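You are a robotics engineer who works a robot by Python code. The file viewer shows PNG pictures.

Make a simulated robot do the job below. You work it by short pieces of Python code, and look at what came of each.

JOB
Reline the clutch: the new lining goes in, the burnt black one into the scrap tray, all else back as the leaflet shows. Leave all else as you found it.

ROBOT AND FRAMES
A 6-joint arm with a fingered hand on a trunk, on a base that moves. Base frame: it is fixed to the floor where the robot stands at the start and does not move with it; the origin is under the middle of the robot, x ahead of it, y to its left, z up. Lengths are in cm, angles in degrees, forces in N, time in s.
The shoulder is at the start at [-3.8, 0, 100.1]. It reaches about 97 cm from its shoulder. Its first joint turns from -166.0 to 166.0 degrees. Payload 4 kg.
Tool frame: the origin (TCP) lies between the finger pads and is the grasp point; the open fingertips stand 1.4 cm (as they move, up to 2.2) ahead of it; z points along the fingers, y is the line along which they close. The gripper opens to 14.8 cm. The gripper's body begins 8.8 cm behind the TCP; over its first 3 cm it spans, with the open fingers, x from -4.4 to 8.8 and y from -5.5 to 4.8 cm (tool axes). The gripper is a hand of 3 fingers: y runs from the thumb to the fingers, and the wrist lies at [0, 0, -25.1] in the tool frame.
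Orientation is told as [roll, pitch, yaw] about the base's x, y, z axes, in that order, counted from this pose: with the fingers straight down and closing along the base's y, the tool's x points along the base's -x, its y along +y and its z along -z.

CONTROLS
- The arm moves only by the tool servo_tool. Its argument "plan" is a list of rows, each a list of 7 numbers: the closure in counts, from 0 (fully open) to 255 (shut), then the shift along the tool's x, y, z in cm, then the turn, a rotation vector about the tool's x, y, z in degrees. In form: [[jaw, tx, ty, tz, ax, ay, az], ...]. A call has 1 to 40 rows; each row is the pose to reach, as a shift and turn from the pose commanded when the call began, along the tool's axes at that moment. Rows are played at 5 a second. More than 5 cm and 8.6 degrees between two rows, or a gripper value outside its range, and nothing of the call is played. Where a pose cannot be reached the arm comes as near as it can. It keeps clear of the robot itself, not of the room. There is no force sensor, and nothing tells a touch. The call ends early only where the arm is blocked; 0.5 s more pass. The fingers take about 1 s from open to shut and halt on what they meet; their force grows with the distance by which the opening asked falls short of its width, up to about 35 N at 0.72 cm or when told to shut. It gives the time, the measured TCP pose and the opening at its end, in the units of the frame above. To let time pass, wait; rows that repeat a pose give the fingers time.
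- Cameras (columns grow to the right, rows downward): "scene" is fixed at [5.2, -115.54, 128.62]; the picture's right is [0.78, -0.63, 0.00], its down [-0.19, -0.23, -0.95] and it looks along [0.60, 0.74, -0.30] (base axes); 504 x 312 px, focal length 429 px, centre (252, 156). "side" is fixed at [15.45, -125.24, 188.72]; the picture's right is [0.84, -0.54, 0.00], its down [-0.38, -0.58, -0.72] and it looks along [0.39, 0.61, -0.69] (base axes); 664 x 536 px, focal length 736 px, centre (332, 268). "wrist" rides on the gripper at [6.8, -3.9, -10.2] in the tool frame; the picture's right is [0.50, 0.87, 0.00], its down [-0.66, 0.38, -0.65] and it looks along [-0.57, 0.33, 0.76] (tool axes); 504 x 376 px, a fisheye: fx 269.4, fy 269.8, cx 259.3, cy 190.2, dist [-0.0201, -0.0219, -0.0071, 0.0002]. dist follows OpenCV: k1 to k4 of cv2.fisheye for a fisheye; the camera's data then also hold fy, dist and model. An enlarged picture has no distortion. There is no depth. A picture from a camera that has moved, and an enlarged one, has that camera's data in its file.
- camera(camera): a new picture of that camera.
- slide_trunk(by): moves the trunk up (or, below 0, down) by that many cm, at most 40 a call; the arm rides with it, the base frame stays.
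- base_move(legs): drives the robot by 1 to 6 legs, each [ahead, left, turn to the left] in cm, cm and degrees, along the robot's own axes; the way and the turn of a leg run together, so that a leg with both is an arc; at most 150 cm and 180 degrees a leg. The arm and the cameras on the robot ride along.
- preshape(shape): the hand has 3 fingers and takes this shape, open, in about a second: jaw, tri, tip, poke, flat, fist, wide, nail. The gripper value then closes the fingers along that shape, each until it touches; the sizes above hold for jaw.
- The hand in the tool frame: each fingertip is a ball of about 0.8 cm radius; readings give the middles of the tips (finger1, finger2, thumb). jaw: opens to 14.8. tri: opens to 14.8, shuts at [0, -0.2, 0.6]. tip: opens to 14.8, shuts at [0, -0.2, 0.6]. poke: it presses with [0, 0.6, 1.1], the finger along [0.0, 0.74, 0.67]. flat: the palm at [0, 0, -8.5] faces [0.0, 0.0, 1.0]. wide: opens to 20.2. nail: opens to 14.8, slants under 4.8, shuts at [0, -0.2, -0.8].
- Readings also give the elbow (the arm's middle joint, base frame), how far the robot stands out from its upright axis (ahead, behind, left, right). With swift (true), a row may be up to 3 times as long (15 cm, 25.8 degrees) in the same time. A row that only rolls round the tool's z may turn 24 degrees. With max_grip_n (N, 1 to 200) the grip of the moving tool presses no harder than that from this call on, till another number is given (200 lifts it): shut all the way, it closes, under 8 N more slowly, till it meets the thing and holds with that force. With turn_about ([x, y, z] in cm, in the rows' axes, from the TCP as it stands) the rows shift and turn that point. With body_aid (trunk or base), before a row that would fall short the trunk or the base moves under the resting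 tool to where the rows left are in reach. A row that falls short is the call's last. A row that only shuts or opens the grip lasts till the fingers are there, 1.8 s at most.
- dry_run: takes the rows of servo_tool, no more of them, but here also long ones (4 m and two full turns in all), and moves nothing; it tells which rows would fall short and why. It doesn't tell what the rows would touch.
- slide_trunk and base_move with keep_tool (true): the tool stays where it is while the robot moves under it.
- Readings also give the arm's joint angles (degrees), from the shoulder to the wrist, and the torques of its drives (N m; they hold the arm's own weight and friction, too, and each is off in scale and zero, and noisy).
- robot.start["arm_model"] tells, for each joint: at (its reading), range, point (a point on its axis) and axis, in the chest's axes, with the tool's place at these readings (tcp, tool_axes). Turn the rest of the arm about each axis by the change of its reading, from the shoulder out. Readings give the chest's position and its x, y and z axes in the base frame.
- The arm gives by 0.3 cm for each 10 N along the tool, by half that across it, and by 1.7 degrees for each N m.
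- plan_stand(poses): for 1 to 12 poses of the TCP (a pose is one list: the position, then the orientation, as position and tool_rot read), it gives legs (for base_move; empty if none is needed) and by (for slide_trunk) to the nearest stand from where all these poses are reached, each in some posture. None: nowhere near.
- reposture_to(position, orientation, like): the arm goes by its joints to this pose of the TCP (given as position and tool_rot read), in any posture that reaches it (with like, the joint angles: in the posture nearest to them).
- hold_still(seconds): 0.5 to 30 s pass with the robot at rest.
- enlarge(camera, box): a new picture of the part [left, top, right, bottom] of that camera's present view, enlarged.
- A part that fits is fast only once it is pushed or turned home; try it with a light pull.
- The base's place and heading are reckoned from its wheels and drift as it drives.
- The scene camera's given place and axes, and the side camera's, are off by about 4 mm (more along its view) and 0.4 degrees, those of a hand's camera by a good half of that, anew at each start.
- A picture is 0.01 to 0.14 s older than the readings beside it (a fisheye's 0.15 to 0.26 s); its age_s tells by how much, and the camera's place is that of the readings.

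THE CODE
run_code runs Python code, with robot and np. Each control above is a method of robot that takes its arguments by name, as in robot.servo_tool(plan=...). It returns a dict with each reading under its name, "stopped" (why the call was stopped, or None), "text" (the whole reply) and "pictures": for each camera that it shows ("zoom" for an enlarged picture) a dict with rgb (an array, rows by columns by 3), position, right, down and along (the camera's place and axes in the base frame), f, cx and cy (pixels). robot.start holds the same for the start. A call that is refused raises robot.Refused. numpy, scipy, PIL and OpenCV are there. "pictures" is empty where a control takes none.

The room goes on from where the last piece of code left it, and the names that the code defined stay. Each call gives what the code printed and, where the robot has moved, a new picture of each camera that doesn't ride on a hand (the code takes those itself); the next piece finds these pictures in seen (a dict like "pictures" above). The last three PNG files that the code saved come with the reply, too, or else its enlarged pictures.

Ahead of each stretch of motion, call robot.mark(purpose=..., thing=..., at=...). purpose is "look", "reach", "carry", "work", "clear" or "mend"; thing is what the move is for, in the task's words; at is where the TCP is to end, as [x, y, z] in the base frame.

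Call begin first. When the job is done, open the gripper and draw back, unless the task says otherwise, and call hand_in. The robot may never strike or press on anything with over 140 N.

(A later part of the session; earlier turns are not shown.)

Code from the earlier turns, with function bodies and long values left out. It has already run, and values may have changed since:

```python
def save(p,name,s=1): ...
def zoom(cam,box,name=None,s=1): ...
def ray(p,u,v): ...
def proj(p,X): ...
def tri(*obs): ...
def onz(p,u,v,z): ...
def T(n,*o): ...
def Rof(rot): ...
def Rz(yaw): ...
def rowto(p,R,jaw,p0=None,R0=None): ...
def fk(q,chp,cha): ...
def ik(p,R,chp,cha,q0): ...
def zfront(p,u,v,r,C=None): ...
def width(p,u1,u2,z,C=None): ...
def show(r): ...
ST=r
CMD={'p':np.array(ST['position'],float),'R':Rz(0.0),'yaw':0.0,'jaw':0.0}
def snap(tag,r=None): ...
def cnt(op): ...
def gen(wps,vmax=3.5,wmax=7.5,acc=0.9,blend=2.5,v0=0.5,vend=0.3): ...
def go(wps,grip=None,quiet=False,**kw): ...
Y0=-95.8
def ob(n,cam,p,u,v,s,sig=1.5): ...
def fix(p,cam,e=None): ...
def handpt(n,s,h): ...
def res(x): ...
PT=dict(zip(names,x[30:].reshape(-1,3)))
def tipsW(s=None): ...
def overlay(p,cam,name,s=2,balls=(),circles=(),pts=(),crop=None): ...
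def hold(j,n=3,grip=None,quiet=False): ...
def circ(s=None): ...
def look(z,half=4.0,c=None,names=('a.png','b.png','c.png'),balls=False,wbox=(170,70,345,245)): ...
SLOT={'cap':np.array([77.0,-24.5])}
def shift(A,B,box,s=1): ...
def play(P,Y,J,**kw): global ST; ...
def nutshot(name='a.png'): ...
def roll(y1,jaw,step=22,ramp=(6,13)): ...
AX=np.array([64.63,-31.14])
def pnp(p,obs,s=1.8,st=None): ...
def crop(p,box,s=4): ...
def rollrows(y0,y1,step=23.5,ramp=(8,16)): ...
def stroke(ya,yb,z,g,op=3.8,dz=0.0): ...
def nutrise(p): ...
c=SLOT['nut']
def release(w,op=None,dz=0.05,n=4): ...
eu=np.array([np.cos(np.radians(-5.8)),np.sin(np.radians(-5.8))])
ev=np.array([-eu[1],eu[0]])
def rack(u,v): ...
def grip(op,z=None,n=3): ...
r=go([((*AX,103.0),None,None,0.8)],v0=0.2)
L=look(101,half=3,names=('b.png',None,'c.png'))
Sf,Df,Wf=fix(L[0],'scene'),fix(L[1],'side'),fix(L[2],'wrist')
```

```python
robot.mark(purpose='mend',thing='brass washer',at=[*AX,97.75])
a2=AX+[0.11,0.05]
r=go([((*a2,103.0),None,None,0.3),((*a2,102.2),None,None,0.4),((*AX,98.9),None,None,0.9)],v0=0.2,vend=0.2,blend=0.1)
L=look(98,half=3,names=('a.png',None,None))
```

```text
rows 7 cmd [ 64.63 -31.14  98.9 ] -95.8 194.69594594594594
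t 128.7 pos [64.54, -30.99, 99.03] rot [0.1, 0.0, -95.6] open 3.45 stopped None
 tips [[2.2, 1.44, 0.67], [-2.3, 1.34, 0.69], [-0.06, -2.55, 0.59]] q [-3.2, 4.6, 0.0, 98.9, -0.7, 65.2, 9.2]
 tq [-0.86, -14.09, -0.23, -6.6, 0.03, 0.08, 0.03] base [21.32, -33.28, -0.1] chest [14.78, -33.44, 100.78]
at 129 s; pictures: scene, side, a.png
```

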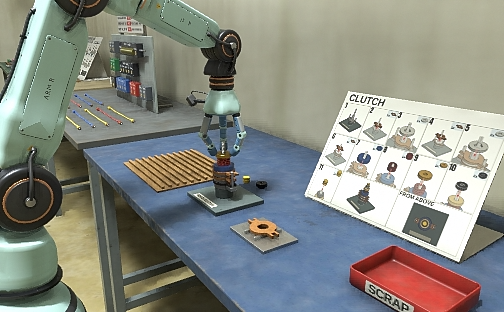

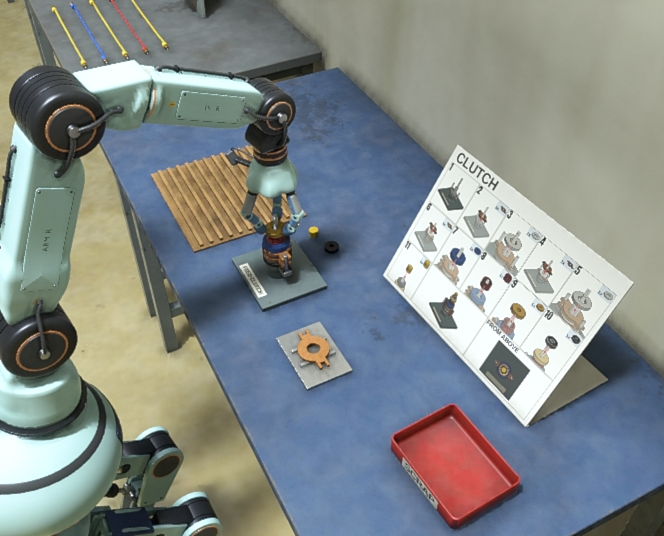

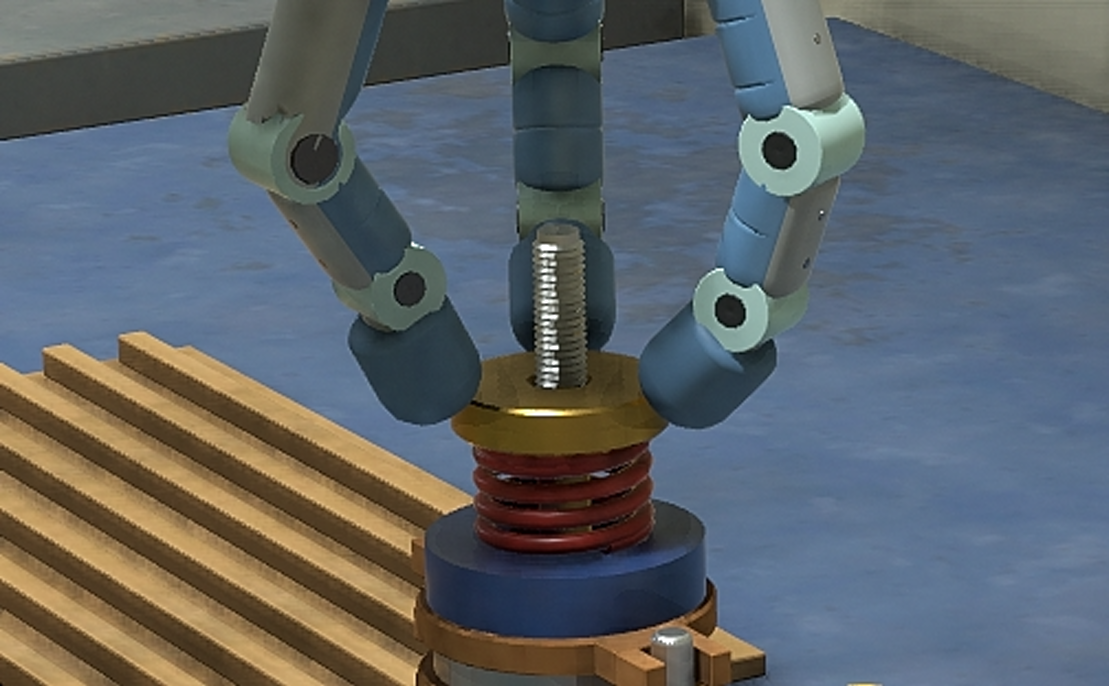

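```python
r=play([np.r_[AX,z] for z in (98.9,98.8,98.3,97.9,97.75)],[Y0]*5,[cnt(5.0)]*5,max_grip_n=8)
r=grip(3.6,n=4); show(r); print(circ())
L=look(97,half=3,names=('a.png',None,'b.png'))
```

```text
t 131.8 pos [64.59, -31.03, 97.85] rot [0.1, 0.0, -95.6] open 3.97 stopped None
 tips [[2.22, 1.18, 0.5], [-2.17, 1.27, 0.48], [0.07, -2.53, 0.5]] q [-3.2, 5.1, 0.0, 100.2, -0.7, 63.3, 9.2]
 tq [-0.9, -14.88, -0.89, -7.08, 0.03, 0.19, 0.03] base [21.32, -33.28, -0.1] chest [14.79, -33.44, 100.78]
(array([-0.  , -0.01]), np.float64(3.44), array([ 64.58, -31.03,  97.36]))
at 132 s; pictures: scene, side, a.png, b.png
```

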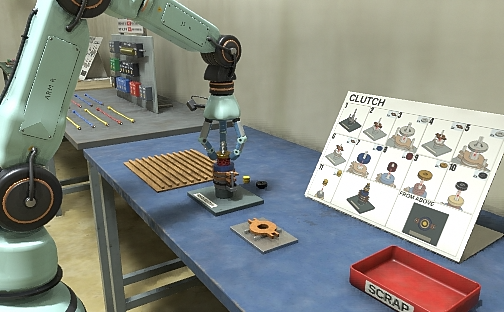

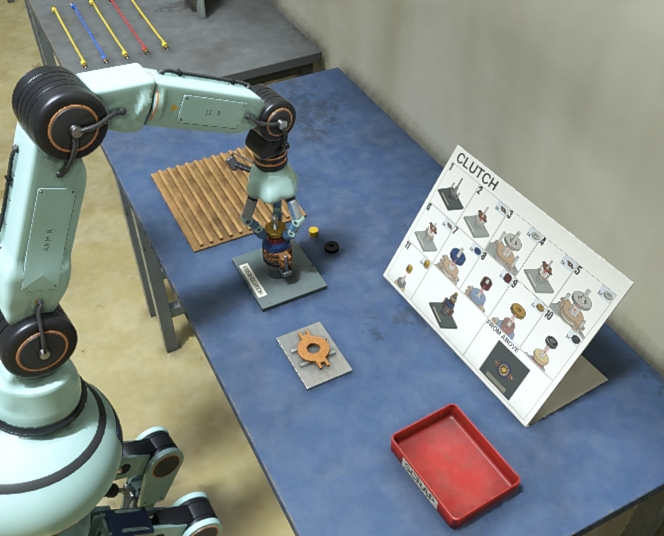

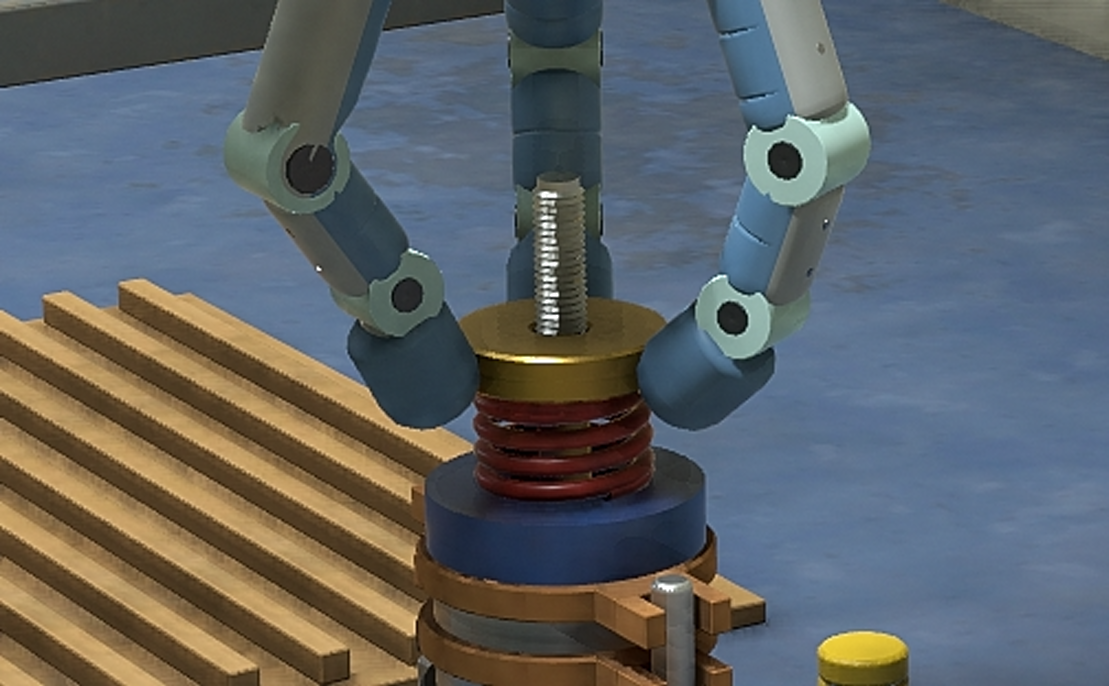

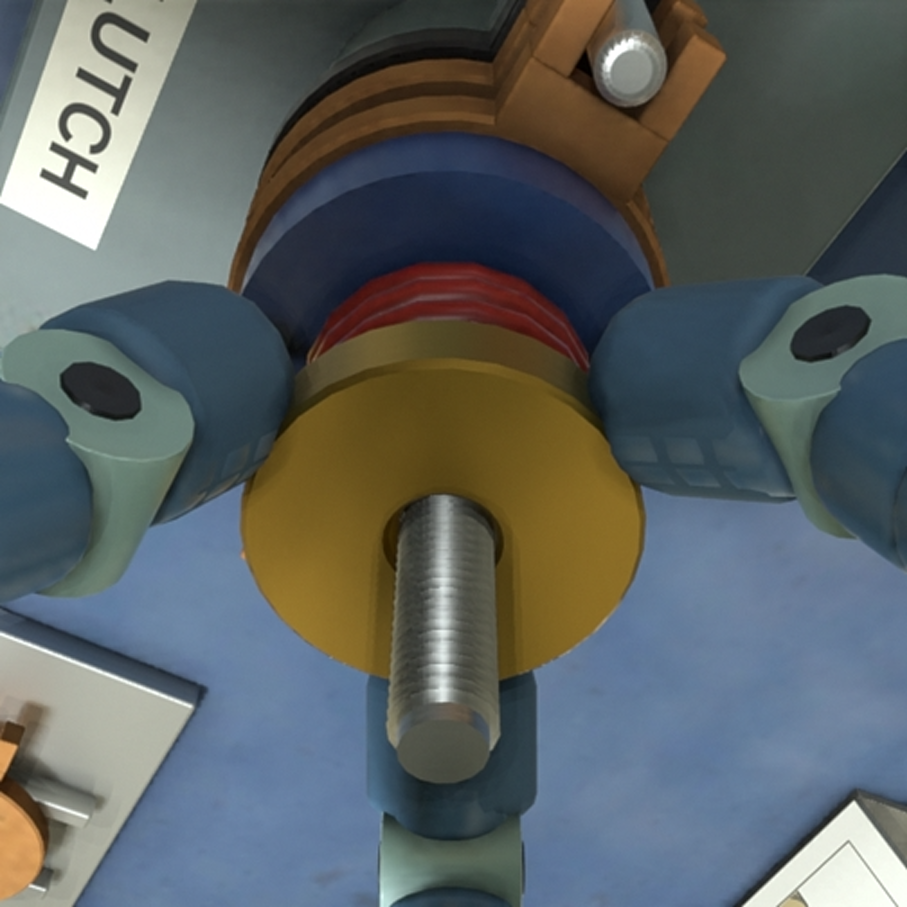

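```python
robot.mark(purpose='carry',thing='brass washer',at=[*SLOT['washer'],87.8])
r=go([((*AX,101.4),None,None,0.9)],v0=0.2); print(circ())
L=look(100,half=3,names=('a.png',None,'b.png'))
```

```text
rows 5 cmd [ 64.63 -31.14 101.4 ] -95.8 192.972972972973
t 133.3 pos [64.7, -31.05, 101.42] rot [0.1, 0.0, -95.6] open 3.96 stopped None
 tips [[2.22, 1.18, 0.5], [-2.17, 1.27, 0.48], [0.07, -2.53, 0.5]] q [-3.2, 3.5, 0.0, 96.1, -0.7, 68.9, 9.1]
 tq [0.19, -14.98, -0.49, -7.48, 0.14, 0.21, 0.02] base [21.32, -33.28, -0.1] chest [14.78, -33.44, 100.78]
(array([-0.  , -0.01]), np.float64(3.44), array([ 64.69, -31.05, 100.93]))
at 133 s; pictures: scene, side, a.png, b.png
```

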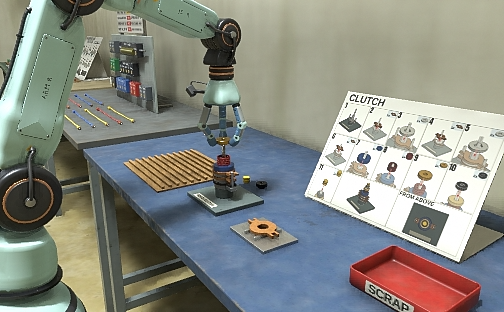

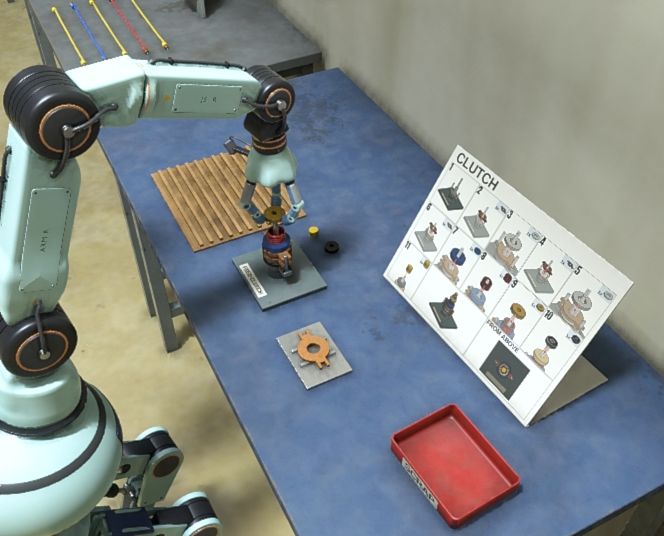

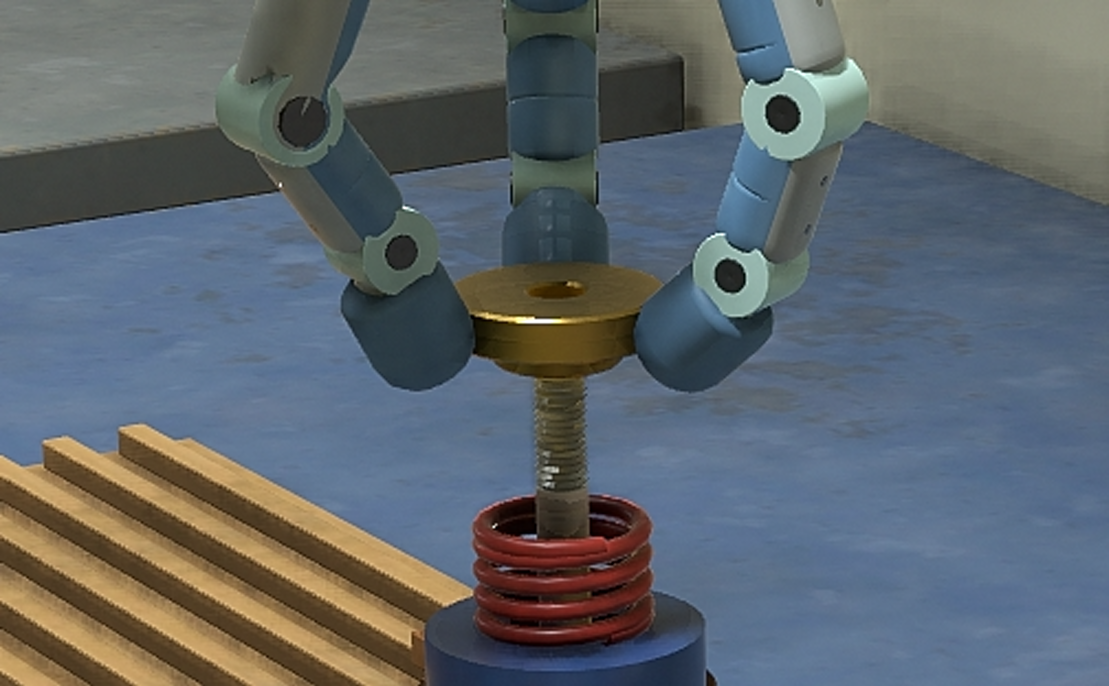

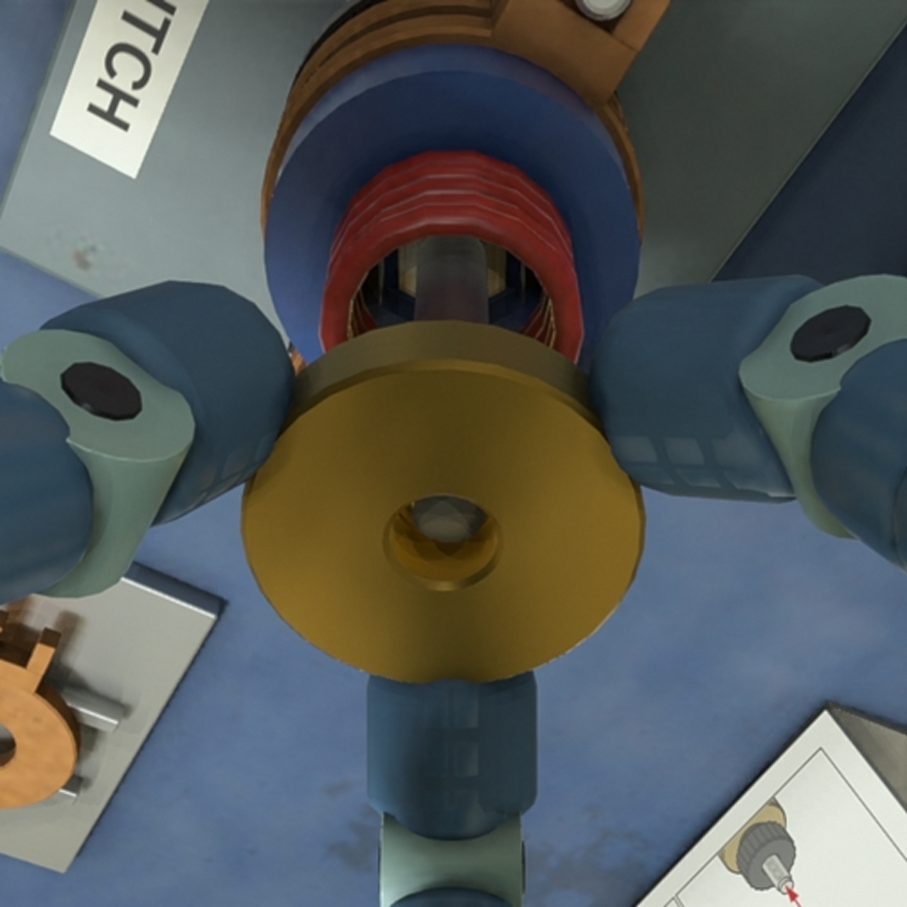

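```python
def toslot(c,z,ztop=105.0,zclear=103.0):
    c=np.asarray(c); d=(c-AX)/np.linalg.norm(c-AX)
    wp=[]
    if CMD['p'][2]<zclear-0.3: wp.append(((*AX,zclear),None,None,1.1))
    wp+=[((*AX,ztop),None,None),((*(AX+7*d),ztop),None,None),((*c,z+7),None,None),((*c,z+1.2),None,None),((*c,z),None,None,0.5)]
    return go(wp,blend=4,vend=0.15)
c=SLOT['washer']
r=toslot(c,87.8)
L=look(87,c=c,half=3,names=('a.png',None,'b.png'))
```

```text
rows 21 cmd [ 74.427 -10.351  87.8  ] -95.8 192.972972972973
t 137.7 pos [74.36, -10.31, 87.97] rot [0.1, 0.0, -95.6] open 3.94 stopped None
 tips [[2.12, 1.32, 0.5], [-2.17, 1.27, 0.48], [0.07, -2.53, 0.5]] q [-23.5, 32.7, 0.0, 72.9, -5.0, 64.0, 31.0]
 tq [-2.17, -22.95, -0.08, -7.13, 0.12, 0.06, 0.04] base [21.33, -33.28, -0.1] chest [14.79, -33.44, 100.78]
at 138 s; pictures: scene, side, a.png, b.png
```

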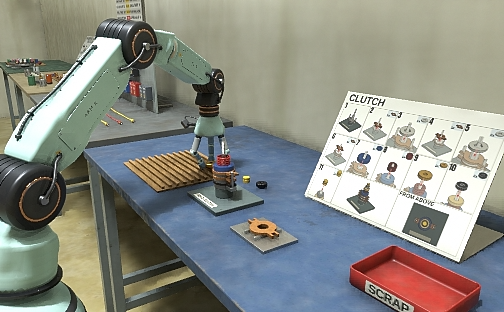

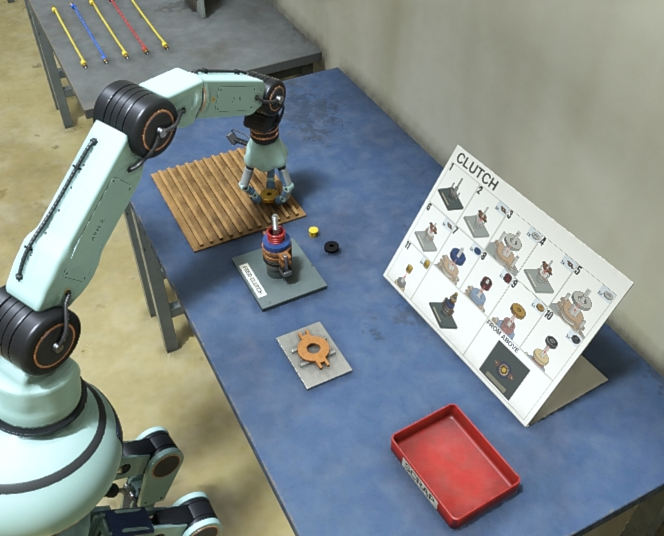

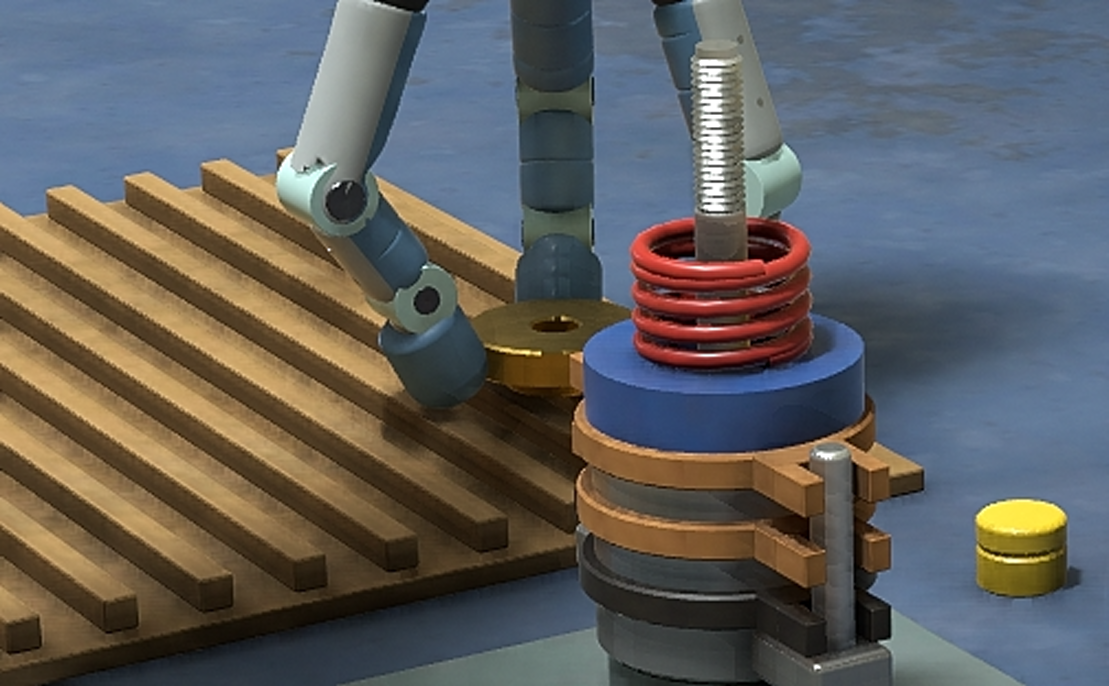

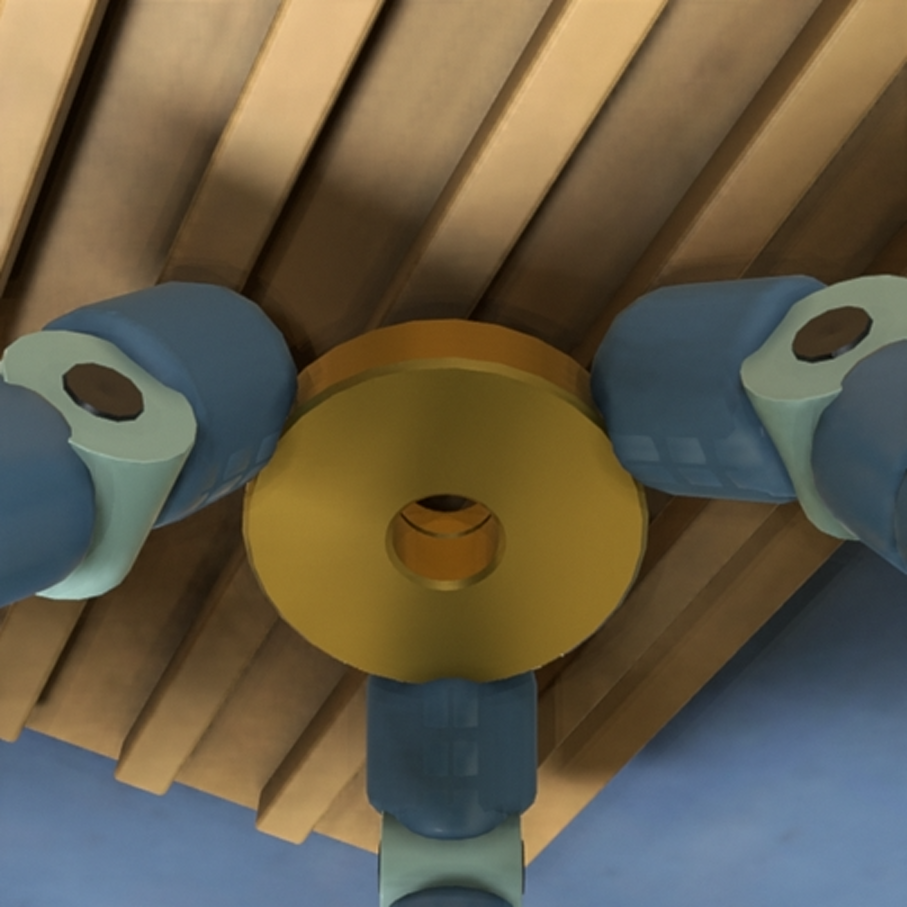

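```python
robot.mark(purpose='clear',thing='brass washer',at=[*c,87.75])
r=play([np.r_[c,z] for z in (87.7,87.7,87.72,87.76,87.8)],[Y0]*5,[cnt(o) for o in (3.6,3.9,4.3,4.7,5.1)]); show(r)
L=look(87,c=c,half=3,names=(None,None,'a.png')); Wwash=L[2]; STwash=ST
def toaxis(z,op,ztop=104.5,yaw=None):
    p=CMD['p']; c=p[:2]; d=(c-AX)/np.linalg.norm(c-AX)
    return go([((*c,p[2]+2),None,None),((*c,p[2]+8),None,None),((*(AX+7*d),ztop),yaw,cnt(op)),((*AX,ztop),yaw,cnt(op)),((*AX,z+1.5),yaw,cnt(op)),((*AX,z),yaw,cnt(op),0.8)],blend=4)
robot.mark(purpose='reach',thing='spring',at=[*AX,96.45])
r=toaxis(96.45,4.6)
robot.mark(purpose='carry',thing='spring',at=[*SLOT['spring'],87.95])
r=grip(2.75,n=4); show(r); print(circ())
r=go([((*AX,99.5),None,None,0.9)],v0=0.2); print(circ())
L=look(98,half=3,names=('b.png',None,'c.png'))
```

```text
t 139.5 pos [74.29, -10.27, 87.95] rot [0.1, 0.0, -95.6] open 5.06 stopped None
 tips [[2.79, 1.62, 0.57], [-2.75, 1.65, 0.59], [0.0, -3.21, 0.53]] q [-23.6, 32.7, 0.0, 73.0, -5.1, 63.8, 31.1]
 tq [-1.58, -22.04, -0.22, -6.25, 0.1, 0.07, 0.07] base [21.32, -33.28, -0.1] chest [14.77, -33.45, 100.78]
rows 19 cmd [ 64.63 -31.14  96.45] -95.8 175.74324324324326
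t 143.7 pos [64.6, -30.89, 96.53] rot [0.1, 0.0, -95.6] open 4.6 stopped None
 tips [[2.79, 1.62, 0.57], [-2.65, 1.51, 0.6], [0.0, -3.11, 0.59]] q [-3.2, 5.8, 0.0, 101.5, -0.7, 61.3, 9.3]
 tq [-0.26, -15.57, -0.22, -6.83, 0.08, 0.06, 0.04] base [21.33, -33.28, -0.1] chest [14.79, -33.44, 100.78]
t 145.6 pos [64.59, -30.89, 96.55] rot [0.1, 0.0, -95.6] open 3.45 stopped None
 tips [[1.96, 1.23, 0.48], [-1.87, 1.08, 0.53], [0.01, -2.41, 0.49]] q [-3.2, 5.8, 0.0, 101.5, -0.7, 61.3, 9.2]
 tq [-0.81, -15.61, -0.22, -7.25, 0.07, 0.21, 0.07] base [21.33, -33.28, -0.1] chest [14.78, -33.44, 100.78]
(array([ 0.09, -0.11]), np.float64(3.0), array([ 64.49, -30.78,  96.05]))
rows 4 cmd [ 64.63 -31.14  99.5 ] -95.8 207.61824324324326
t 146.9 pos [64.47, -31.0, 99.53] rot [0.1, 0.0, -95.6] open 3.45 stopped None
 tips [[2.0, 1.08, 0.47], [-1.87, 1.08, 0.53], [0.01, -2.41, 0.49]] q [-3.3, 4.1, 0.0, 98.5, -0.7, 66.0, 9.2]
 tq [0.31, -15.23, -0.22, -6.89, 0.07, 0.05, 0.0] base [21.32, -33.28, -0.1] chest [14.79, -33.44, 100.78]
(array([ 0.06, -0.13]), np.float64(2.96), array([ 64.35, -30.92,  99.03]))
at 147 s; pictures: scene, side, a.png, b.png, c.png
```

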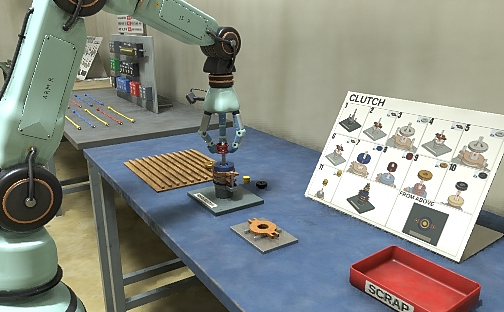

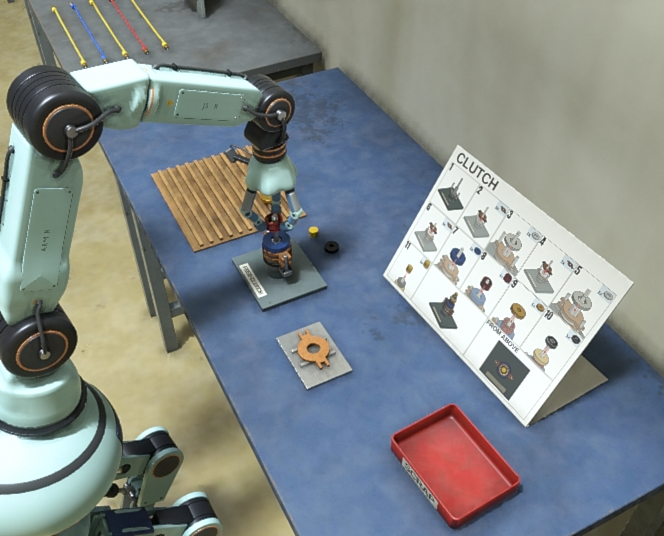

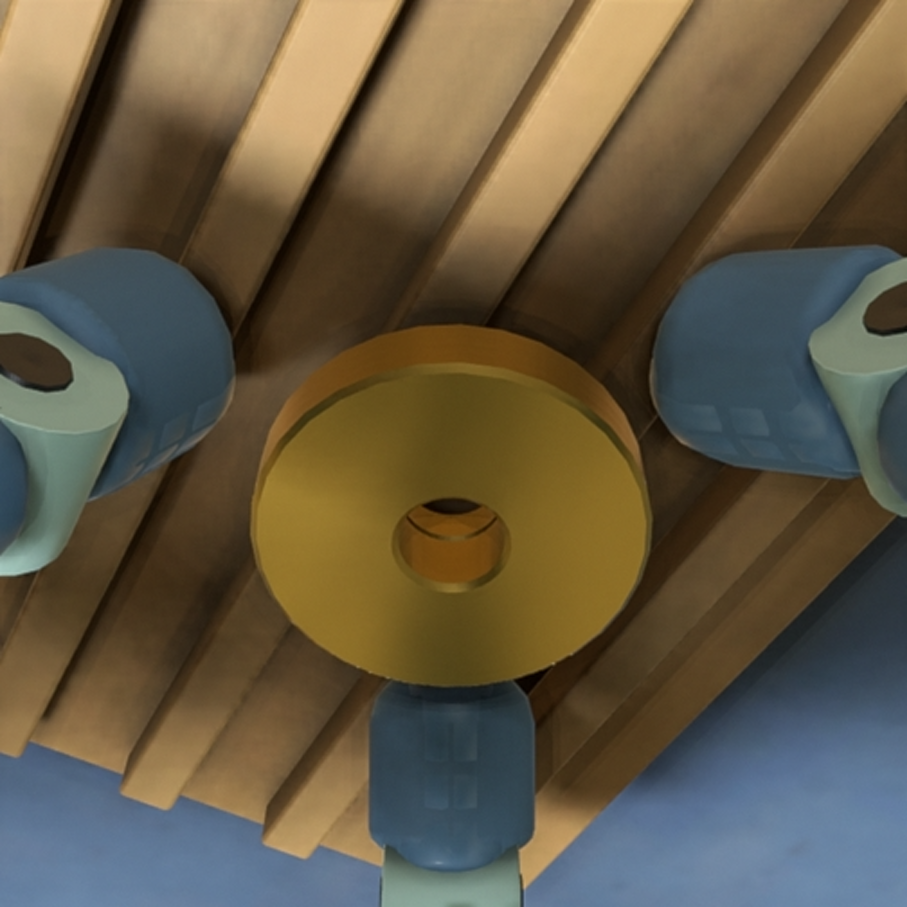

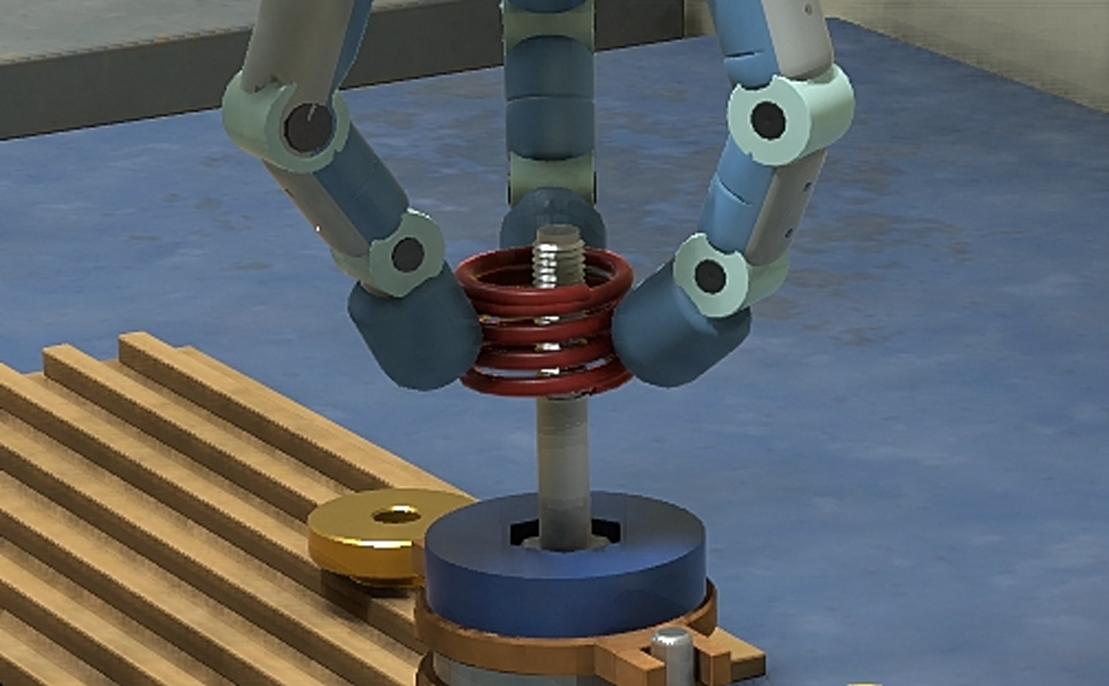

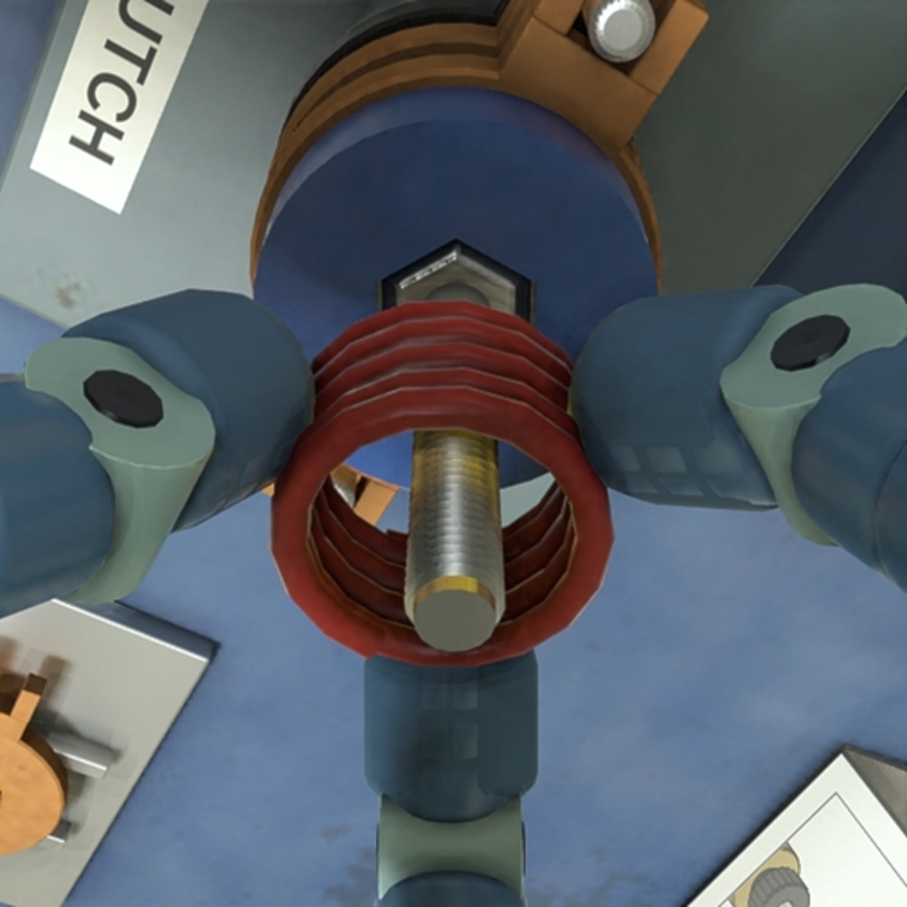

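```python
c=SLOT['spring']
r=toslot(c,87.95,zclear=103.3)
Lh=look(87,c=c,half=3,names=(None,None,None))
robot.mark(purpose='clear',thing='spring',at=[*c,88.0])
r=release(3.46,4.5); show(r)
L=look(87,c=c,half=3,names=('a.png',None,None)); Wspr=L[2]; STspr=ST
robot.mark(purpose='reach',thing='blue pressure plate',at=[*AX,95.0])
r=toaxis(95.0,6.6)
L=look(94,half=3.5,names=('b.png',None,'c.png'),wbox=(150,40,365,255))
```

```text
rows 23 cmd [67.83  -9.681 87.95 ] -95.8 207.61824324324326
t 151.8 pos [67.81, -9.51, 88.09] rot [0.1, 0.1, -95.6] open 3.45 stopped None
 tips [[2.0, 1.08, 0.47], [-1.87, 1.08, 0.53], [0.01, -2.41, 0.49]] q [-27.1, 24.3, 0.0, 88.6, -6.1, 57.0, 35.7]
 tq [-1.1, -18.35, -0.25, -5.78, -0.08, 0.12, -0.05] base [21.33, -33.28, -0.1] chest [14.76, -33.45, 100.79]
t 153.5 pos [67.76, -9.63, 87.92] rot [0.1, 0.0, -95.6] open 4.52 stopped None
 tips [[2.5, 1.54, 0.64], [-2.6, 1.57, 0.59], [-0.02, -2.96, 0.52]] q [-27.0, 24.4, 0.0, 88.7, -6.2, 56.9, 35.7]
 tq [-1.86, -20.29, -0.58, -6.55, 0.12, 0.13, 0.0] base [21.33, -33.28, -0.1] chest [14.78, -33.44, 100.78]
rows 19 cmd [ 64.63 -31.14  95.  ] -95.8 141.2837837837838
t 157.6 pos [64.76, -31.0, 94.83] rot [0.1, 0.0, -95.6] open 6.5 stopped None
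 tips [[3.52, 1.96, 0.54], [-3.45, 1.98, 0.64], [0.02, -4.0, 0.61]] q [-3.2, 6.8, 0.0, 102.7, -0.7, 59.1, 9.2]
 tq [-0.04, -16.51, -0.18, -6.56, 0.04, 0.05, 0.02] base [21.33, -33.28, -0.1] chest [14.8, -33.44, 100.78]
at 158 s; pictures: scene, side, a.png, b.png, c.png
```

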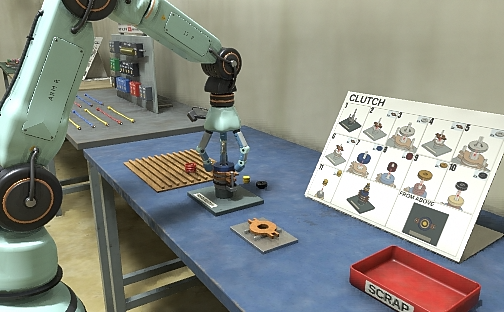

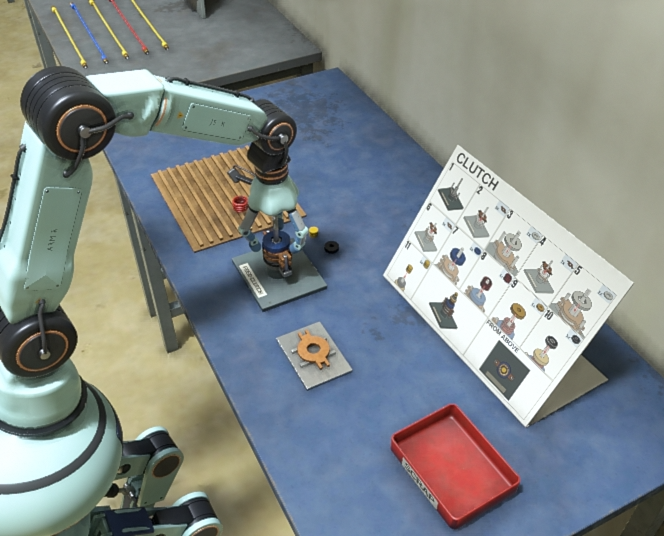

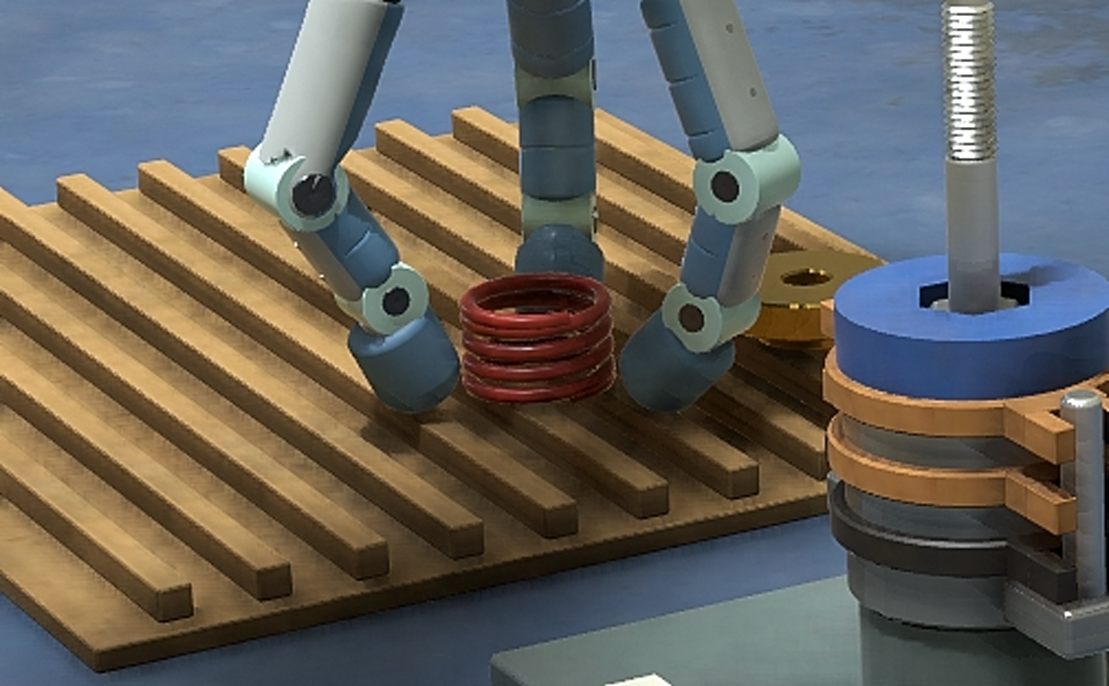

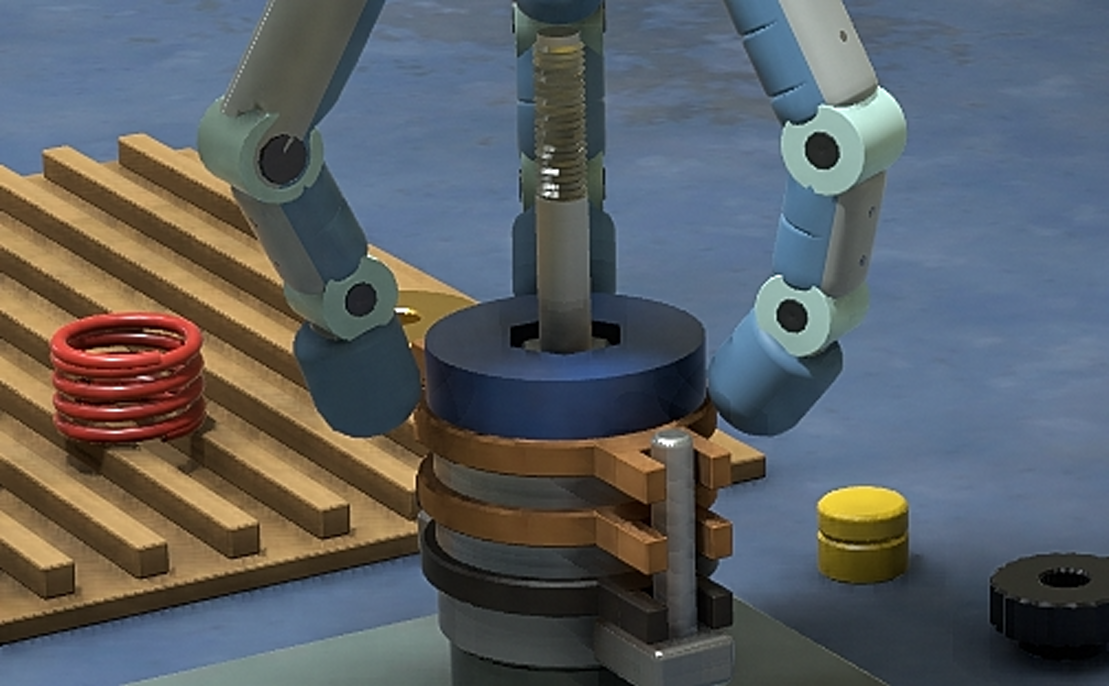

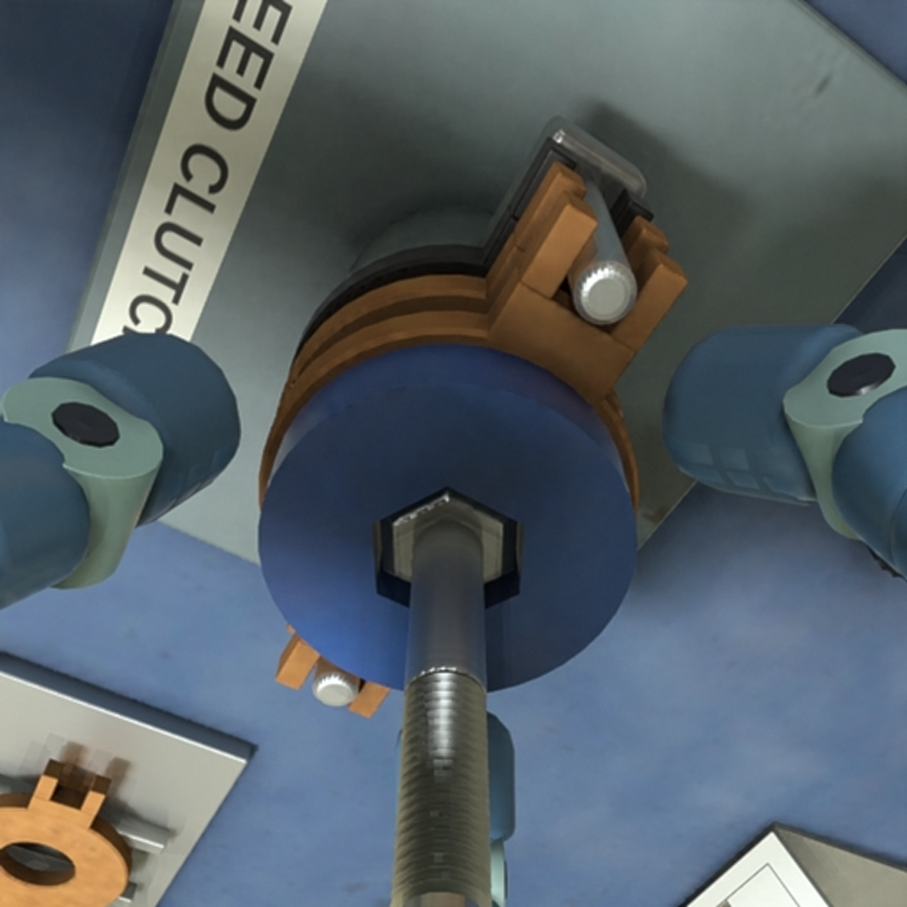

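```python
robot.mark(purpose='carry',thing='blue pressure plate',at=[*SLOT['stack'],87.8])
r=grip(4.75,94.8,n=4); show(r); print(circ())
Lb=look(94,half=3.5,names=('a.png',None,None),wbox=(150,40,365,255))
r=go([((*AX,98.5),None,None,0.8)],v0=0.15); print(circ())
L=look(97,half=3.5,names=('b.png',None,'c.png'),wbox=(150,40,365,255))
```

```text
t 159.1 pos [64.73, -30.94, 94.76] rot [0.1, 0.0, -95.6] open 5.31 stopped None
 tips [[2.82, 1.56, 0.5], [-2.81, 1.68, 0.55], [-0.1, -3.4, 0.48]] q [-3.2, 6.9, 0.0, 102.9, -0.7, 58.8, 9.2]
 tq [-0.63, -15.86, -0.36, -7.15, 0.1, 0.18, 0.09] base [21.33, -33.28, -0.1] chest [14.79, -33.44, 100.78]
(array([-0.03, -0.1 ]), np.float64(5.0), array([ 64.63, -30.96,  94.25]))
rows 6 cmd [ 64.63 -31.14  98.5 ] -95.8 173.15878378378378
t 160.7 pos [64.62, -30.94, 98.47] rot [0.2, 0.0, -95.6] open 5.3 stopped None
 tips [[2.82, 1.56, 0.5], [-2.81, 1.68, 0.55], [-0.1, -3.4, 0.48]] q [-3.2, 4.8, 0.0, 99.4, -0.7, 64.3, 9.2]
 tq [-0.54, -15.09, -0.06, -8.01, 0.06, 0.22, 0.11] base [21.32, -33.28, -0.1] chest [14.78, -33.44, 100.78]
(array([-0.03, -0.1 ]), np.float64(5.0), array([ 64.52, -30.96,  97.96]))
at 161 s; pictures: scene, side, a.png, b.png, c.png
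```

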